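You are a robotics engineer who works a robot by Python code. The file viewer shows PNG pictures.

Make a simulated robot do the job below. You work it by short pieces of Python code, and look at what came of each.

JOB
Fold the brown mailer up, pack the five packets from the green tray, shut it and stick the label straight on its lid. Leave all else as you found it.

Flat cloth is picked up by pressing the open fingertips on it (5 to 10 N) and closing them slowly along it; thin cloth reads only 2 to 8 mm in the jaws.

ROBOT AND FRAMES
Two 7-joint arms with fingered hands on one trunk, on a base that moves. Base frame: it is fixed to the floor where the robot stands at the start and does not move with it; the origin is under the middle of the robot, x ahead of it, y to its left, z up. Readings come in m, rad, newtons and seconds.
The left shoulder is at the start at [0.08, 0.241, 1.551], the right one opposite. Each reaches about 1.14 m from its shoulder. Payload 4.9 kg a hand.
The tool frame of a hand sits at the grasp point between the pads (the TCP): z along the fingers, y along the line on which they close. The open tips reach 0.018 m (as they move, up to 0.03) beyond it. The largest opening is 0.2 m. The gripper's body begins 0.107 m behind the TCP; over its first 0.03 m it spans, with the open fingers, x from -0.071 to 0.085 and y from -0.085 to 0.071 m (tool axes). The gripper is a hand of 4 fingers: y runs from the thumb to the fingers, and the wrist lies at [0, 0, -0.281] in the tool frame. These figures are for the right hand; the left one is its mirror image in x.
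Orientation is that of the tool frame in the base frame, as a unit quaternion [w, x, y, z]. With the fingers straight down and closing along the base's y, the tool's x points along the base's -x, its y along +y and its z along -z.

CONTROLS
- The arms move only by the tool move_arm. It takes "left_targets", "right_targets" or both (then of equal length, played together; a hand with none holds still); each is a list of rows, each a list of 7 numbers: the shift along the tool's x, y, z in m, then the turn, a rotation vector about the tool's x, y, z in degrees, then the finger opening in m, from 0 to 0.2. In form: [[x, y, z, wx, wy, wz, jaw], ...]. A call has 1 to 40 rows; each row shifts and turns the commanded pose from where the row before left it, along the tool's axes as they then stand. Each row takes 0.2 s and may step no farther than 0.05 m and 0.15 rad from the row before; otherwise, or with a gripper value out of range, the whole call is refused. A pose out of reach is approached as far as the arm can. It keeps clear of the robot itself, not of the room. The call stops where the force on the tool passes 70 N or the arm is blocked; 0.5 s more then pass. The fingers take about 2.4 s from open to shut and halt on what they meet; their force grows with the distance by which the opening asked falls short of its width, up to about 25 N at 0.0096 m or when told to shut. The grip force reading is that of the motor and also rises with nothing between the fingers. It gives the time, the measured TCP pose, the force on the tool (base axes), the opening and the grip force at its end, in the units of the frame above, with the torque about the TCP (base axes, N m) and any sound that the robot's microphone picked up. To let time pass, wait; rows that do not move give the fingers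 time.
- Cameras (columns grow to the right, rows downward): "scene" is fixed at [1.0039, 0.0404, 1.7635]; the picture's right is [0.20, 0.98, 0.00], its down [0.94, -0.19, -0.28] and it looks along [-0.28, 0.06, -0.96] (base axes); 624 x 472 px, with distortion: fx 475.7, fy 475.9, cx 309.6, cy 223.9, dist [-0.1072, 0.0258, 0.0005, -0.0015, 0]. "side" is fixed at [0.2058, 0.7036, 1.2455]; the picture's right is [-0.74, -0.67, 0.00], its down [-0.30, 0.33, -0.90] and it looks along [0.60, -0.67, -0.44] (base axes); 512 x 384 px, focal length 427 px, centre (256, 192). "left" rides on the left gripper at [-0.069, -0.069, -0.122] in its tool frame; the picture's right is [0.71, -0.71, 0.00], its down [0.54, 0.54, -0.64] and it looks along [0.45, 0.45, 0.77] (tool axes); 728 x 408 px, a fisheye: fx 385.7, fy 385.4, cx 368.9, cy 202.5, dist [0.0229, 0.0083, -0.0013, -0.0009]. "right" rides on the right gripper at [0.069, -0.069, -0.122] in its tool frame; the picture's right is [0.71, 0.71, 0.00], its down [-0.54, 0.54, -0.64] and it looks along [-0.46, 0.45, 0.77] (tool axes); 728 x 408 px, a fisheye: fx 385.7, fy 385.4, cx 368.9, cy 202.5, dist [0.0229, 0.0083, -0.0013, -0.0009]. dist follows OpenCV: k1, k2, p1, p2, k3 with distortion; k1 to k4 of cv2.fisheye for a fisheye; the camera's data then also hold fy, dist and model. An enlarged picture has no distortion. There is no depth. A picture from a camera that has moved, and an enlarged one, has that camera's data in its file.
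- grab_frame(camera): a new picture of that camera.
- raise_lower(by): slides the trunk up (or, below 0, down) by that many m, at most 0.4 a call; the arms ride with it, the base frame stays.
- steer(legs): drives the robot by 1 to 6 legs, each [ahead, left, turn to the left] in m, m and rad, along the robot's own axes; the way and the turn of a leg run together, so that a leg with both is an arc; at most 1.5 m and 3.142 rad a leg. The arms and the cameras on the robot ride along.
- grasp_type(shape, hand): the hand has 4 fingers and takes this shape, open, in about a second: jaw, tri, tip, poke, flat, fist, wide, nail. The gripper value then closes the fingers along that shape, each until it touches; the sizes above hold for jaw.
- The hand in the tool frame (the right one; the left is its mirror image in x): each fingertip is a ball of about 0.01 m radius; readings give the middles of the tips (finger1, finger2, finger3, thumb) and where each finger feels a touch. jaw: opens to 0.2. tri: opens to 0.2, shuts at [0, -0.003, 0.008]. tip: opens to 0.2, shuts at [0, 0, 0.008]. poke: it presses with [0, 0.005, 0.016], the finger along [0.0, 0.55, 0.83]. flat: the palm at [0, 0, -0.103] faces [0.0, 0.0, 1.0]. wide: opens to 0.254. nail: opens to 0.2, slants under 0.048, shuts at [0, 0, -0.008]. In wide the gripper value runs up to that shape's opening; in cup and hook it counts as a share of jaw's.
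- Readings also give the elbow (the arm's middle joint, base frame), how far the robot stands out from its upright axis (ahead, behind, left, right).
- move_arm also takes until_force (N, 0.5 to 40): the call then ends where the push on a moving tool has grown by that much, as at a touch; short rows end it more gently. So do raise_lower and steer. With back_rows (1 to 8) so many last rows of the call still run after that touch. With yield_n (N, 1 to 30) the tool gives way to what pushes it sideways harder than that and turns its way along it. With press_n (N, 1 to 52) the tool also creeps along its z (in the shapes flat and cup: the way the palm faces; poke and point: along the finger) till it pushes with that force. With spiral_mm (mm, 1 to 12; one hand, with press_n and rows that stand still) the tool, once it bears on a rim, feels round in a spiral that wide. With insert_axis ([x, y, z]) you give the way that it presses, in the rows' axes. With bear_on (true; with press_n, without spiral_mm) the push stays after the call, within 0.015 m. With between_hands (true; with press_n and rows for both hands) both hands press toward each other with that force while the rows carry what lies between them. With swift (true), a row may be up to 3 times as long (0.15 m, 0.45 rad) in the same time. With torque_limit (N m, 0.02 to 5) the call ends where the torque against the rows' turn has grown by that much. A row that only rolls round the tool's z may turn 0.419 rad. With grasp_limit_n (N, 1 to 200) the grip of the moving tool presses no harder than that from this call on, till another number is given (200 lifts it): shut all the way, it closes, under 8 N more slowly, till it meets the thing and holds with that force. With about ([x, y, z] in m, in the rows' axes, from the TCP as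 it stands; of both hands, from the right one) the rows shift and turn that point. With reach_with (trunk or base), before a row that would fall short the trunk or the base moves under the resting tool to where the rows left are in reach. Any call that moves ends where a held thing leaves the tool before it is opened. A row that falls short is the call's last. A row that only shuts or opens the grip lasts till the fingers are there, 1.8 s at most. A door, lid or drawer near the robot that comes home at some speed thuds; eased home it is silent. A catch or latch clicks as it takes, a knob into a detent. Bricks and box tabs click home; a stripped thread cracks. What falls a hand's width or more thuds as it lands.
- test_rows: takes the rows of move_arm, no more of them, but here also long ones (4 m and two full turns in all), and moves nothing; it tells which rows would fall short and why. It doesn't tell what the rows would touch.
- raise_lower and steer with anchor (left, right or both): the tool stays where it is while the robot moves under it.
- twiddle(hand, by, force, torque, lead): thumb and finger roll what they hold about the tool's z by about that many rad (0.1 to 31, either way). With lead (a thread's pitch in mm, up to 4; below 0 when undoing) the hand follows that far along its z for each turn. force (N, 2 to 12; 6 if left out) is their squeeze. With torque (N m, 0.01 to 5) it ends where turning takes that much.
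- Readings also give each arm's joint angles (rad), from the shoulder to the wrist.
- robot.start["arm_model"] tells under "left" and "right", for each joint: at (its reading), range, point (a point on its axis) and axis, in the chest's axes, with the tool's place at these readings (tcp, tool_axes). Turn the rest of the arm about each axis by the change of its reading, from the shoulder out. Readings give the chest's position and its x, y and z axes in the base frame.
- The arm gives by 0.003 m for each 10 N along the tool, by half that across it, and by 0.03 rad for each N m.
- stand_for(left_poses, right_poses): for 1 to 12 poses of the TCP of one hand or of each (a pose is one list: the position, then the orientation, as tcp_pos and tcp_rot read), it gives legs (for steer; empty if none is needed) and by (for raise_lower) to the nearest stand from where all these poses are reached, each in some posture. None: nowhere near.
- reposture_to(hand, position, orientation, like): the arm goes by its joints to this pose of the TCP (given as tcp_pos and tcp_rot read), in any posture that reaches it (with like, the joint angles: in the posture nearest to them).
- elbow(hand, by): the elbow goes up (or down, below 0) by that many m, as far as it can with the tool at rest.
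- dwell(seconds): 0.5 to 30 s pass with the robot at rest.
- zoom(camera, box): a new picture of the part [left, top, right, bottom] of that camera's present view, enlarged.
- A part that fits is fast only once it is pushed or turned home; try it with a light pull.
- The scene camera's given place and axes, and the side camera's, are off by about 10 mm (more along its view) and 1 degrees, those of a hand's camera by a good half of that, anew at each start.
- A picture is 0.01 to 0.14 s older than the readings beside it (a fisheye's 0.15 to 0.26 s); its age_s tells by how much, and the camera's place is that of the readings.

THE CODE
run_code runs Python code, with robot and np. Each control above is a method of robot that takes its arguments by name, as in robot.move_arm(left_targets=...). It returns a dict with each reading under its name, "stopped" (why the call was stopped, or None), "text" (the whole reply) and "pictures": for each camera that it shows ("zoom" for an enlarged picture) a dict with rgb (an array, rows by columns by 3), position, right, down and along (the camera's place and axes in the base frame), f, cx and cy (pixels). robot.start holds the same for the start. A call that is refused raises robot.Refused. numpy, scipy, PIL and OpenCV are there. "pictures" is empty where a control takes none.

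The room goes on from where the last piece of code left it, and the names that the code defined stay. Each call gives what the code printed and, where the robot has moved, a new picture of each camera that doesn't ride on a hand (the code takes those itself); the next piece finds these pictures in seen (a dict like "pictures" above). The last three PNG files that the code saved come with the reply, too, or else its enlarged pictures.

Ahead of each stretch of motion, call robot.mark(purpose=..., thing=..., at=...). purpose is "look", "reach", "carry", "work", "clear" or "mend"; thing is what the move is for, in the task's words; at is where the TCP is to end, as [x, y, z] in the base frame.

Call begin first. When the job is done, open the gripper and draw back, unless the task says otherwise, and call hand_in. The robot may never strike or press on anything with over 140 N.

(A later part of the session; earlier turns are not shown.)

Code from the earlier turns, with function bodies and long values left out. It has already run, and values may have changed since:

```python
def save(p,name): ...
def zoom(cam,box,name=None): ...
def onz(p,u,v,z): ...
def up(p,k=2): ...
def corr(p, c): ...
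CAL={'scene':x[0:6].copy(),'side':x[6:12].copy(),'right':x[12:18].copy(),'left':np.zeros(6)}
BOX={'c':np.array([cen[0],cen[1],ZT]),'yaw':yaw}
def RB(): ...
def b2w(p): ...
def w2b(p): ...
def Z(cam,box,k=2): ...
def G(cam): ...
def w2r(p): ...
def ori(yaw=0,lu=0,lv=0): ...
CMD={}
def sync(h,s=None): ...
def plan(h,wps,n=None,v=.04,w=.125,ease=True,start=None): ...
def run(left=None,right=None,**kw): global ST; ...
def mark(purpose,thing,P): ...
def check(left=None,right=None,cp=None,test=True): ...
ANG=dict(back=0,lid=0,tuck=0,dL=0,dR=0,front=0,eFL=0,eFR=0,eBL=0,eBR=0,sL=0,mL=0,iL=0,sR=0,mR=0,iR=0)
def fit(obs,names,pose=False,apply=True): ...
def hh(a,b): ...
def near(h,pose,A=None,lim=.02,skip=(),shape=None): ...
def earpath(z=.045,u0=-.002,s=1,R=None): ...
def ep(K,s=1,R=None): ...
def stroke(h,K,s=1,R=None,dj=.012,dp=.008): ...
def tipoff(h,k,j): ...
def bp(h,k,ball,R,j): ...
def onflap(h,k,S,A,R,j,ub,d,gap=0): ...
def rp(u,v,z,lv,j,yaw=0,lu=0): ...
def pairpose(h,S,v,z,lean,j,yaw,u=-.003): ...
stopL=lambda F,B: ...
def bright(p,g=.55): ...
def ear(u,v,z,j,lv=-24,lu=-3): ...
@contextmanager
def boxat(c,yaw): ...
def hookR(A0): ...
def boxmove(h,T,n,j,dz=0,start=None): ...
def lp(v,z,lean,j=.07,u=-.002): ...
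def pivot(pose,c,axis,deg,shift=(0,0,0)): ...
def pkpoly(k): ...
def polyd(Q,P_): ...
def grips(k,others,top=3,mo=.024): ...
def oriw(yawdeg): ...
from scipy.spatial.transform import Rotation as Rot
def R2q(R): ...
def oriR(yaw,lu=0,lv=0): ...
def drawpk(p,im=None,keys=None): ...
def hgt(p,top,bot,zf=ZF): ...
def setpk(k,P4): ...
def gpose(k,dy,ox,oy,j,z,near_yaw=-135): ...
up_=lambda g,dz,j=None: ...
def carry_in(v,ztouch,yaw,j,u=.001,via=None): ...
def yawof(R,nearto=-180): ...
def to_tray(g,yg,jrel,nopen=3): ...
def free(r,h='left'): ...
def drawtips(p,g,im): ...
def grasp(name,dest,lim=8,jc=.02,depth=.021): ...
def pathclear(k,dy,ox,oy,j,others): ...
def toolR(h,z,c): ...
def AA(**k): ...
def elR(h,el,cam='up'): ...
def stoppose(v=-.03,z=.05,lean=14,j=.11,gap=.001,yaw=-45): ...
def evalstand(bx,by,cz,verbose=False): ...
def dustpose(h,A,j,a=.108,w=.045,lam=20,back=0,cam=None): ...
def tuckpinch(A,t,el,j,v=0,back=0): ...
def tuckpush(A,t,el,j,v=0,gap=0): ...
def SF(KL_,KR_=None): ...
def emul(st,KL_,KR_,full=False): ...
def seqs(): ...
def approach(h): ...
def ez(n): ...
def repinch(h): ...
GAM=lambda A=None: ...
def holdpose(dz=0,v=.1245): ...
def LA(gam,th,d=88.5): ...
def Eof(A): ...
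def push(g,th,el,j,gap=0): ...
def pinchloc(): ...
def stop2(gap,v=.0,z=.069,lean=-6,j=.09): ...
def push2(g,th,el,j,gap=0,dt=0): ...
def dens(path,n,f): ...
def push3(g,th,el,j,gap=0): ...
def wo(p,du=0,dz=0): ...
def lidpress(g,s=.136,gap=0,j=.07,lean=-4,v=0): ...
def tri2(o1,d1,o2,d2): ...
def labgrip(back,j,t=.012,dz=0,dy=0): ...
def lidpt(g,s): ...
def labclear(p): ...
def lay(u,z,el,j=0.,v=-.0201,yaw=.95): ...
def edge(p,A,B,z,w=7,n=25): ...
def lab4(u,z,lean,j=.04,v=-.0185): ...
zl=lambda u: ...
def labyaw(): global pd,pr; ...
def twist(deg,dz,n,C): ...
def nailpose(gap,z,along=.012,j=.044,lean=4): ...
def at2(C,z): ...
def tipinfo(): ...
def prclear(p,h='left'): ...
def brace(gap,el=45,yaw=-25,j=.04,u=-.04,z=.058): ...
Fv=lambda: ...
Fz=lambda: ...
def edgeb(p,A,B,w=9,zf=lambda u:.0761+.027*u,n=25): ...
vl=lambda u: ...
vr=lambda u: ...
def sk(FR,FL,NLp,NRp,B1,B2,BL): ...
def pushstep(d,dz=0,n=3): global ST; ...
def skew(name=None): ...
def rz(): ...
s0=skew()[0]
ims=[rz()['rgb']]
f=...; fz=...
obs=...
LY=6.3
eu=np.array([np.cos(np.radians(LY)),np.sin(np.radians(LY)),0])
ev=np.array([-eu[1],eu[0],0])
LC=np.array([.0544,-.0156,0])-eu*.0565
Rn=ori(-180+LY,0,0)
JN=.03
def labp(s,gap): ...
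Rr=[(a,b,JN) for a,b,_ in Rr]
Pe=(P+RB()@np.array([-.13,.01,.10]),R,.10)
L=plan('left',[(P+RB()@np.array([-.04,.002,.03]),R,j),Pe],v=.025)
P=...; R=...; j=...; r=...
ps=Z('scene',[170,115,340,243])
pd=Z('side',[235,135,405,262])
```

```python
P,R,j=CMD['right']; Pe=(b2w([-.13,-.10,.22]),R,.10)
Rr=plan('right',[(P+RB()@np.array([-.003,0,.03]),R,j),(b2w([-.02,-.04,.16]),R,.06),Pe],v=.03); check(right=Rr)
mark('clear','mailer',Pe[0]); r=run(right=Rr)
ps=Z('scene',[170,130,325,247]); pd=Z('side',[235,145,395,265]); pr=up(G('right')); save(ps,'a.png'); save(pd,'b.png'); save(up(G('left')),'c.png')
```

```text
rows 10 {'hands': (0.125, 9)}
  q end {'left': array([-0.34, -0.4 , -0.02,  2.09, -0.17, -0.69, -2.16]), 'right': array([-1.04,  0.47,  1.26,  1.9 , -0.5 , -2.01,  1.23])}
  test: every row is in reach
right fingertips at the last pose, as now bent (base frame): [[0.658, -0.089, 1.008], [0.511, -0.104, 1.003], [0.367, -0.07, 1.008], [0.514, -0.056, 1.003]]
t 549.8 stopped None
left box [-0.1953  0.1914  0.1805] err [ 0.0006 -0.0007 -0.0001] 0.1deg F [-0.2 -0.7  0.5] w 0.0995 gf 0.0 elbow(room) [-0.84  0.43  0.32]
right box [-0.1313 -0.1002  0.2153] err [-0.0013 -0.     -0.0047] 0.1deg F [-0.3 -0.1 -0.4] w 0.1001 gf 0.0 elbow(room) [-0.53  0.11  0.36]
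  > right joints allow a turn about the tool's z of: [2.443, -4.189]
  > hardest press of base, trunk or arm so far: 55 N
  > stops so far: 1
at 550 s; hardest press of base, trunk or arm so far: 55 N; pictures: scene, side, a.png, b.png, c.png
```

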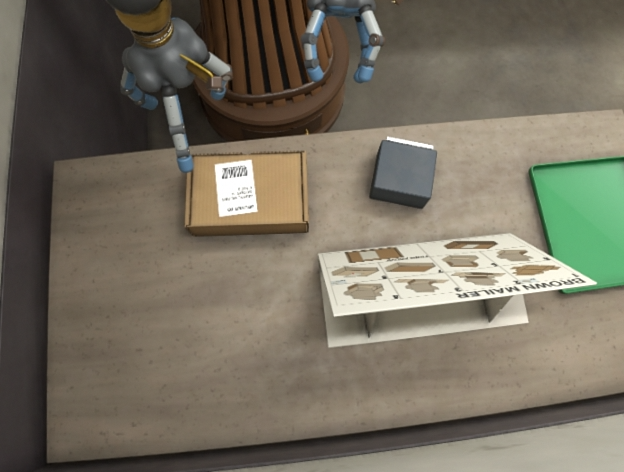

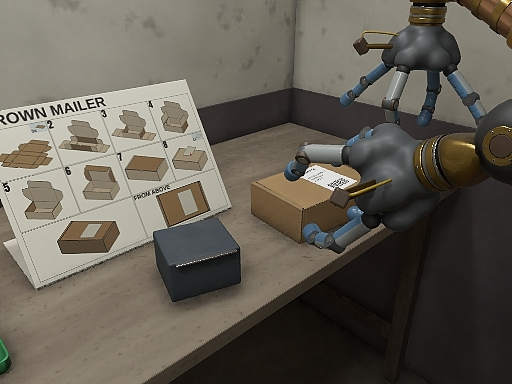

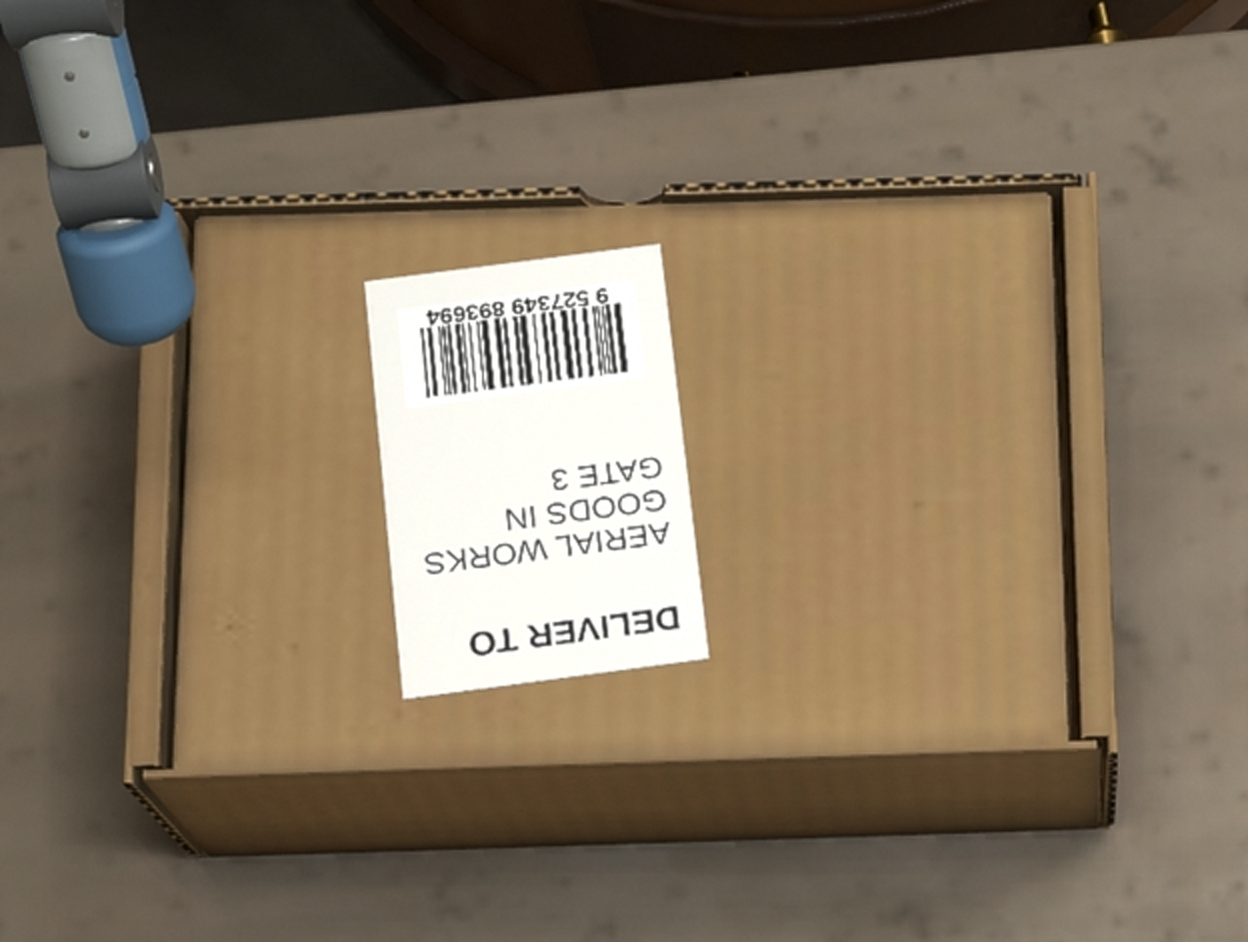

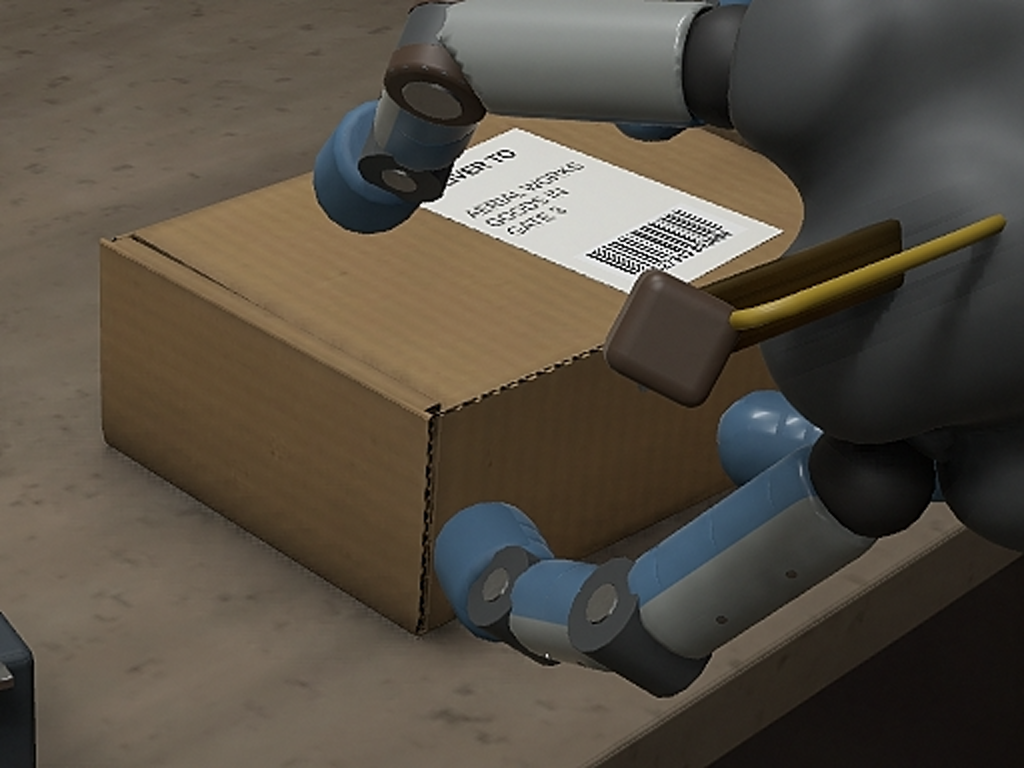

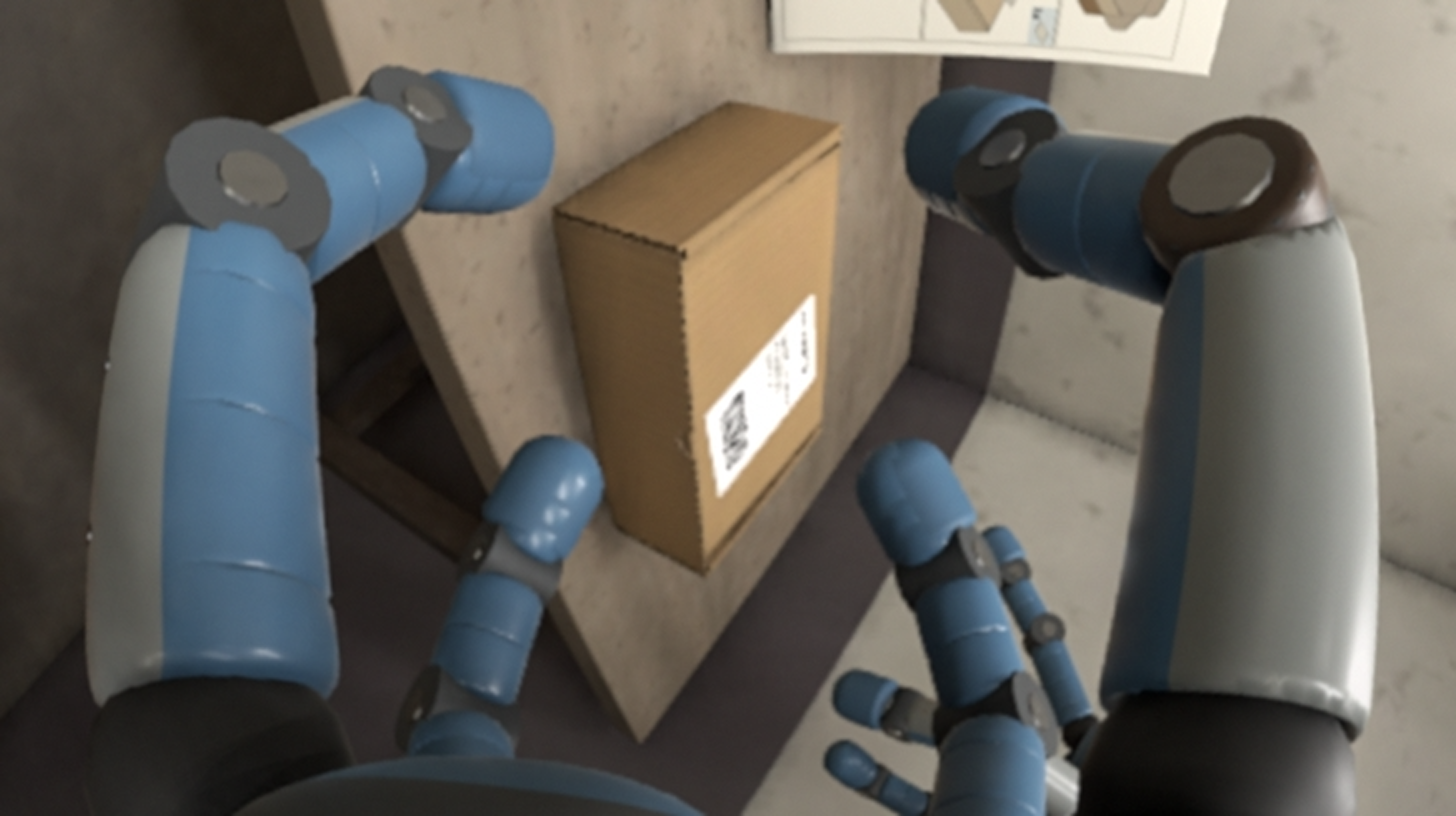

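```python
print('label',edge(ps,(663,260),(707,645),lambda s:.0746+.003*s),edge(ps,(366,295),(401,685),lambda s:.0746+.003*s),'lid back',edge(ps,(185,778),(1060,748),.078,w=5),'lid front',edge(ps,(215,217),(1035,194),.074,w=4))
print([w2b(onz(ps,a,b,.78+z)) for a,b,z in[(364,281,.0746),(661,243,.0746),(710,658,.0776),(402,699,.0776)]])
save(np.hstack([robot.start['pictures']['scene']['rgb'],robot.grab_frame(camera='scene')['pictures']['scene']['rgb']]),'a.png')
```

```text
label (array([-0.0047,  0.0159,  0.0761]), 6.35) (array([ 0.0029, -0.0599,  0.0761]), 6.32) lid back (array([0.0769, 0.0008, 0.078 ]), 0.05) lid front (array([-0.0736,  0.0005,  0.074 ]), -0.02)
[array([-0.0542, -0.0662,  0.0746]), array([-0.0624,  0.0098,  0.0746]), array([0.0505, 0.0223, 0.0776]), array([ 0.0587, -0.0539,  0.0776])]
at 550 s; hardest press of base, trunk or arm so far: 55 N; pictures: a.png
```

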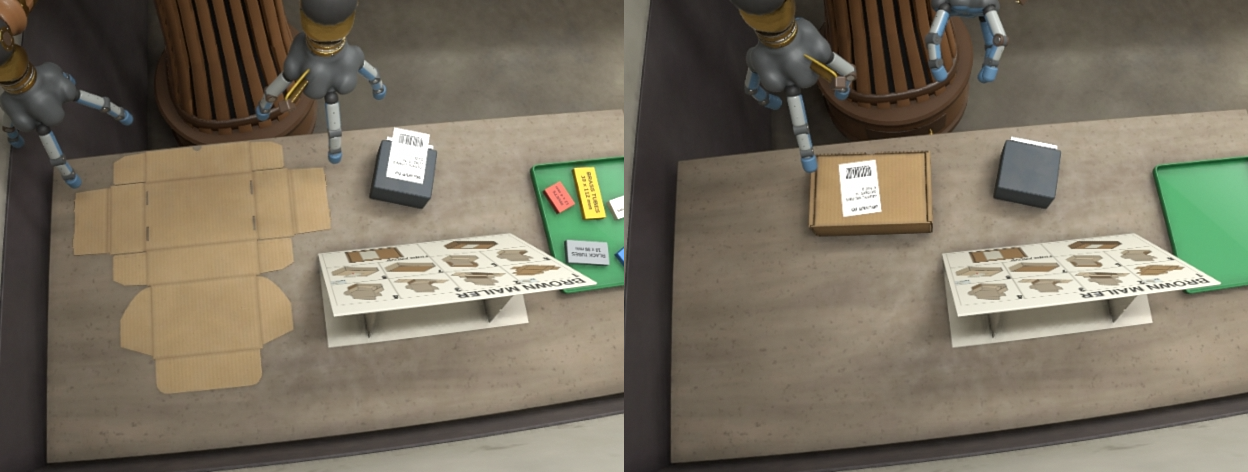

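Request:
hand_in()

```text
Handed in.
```

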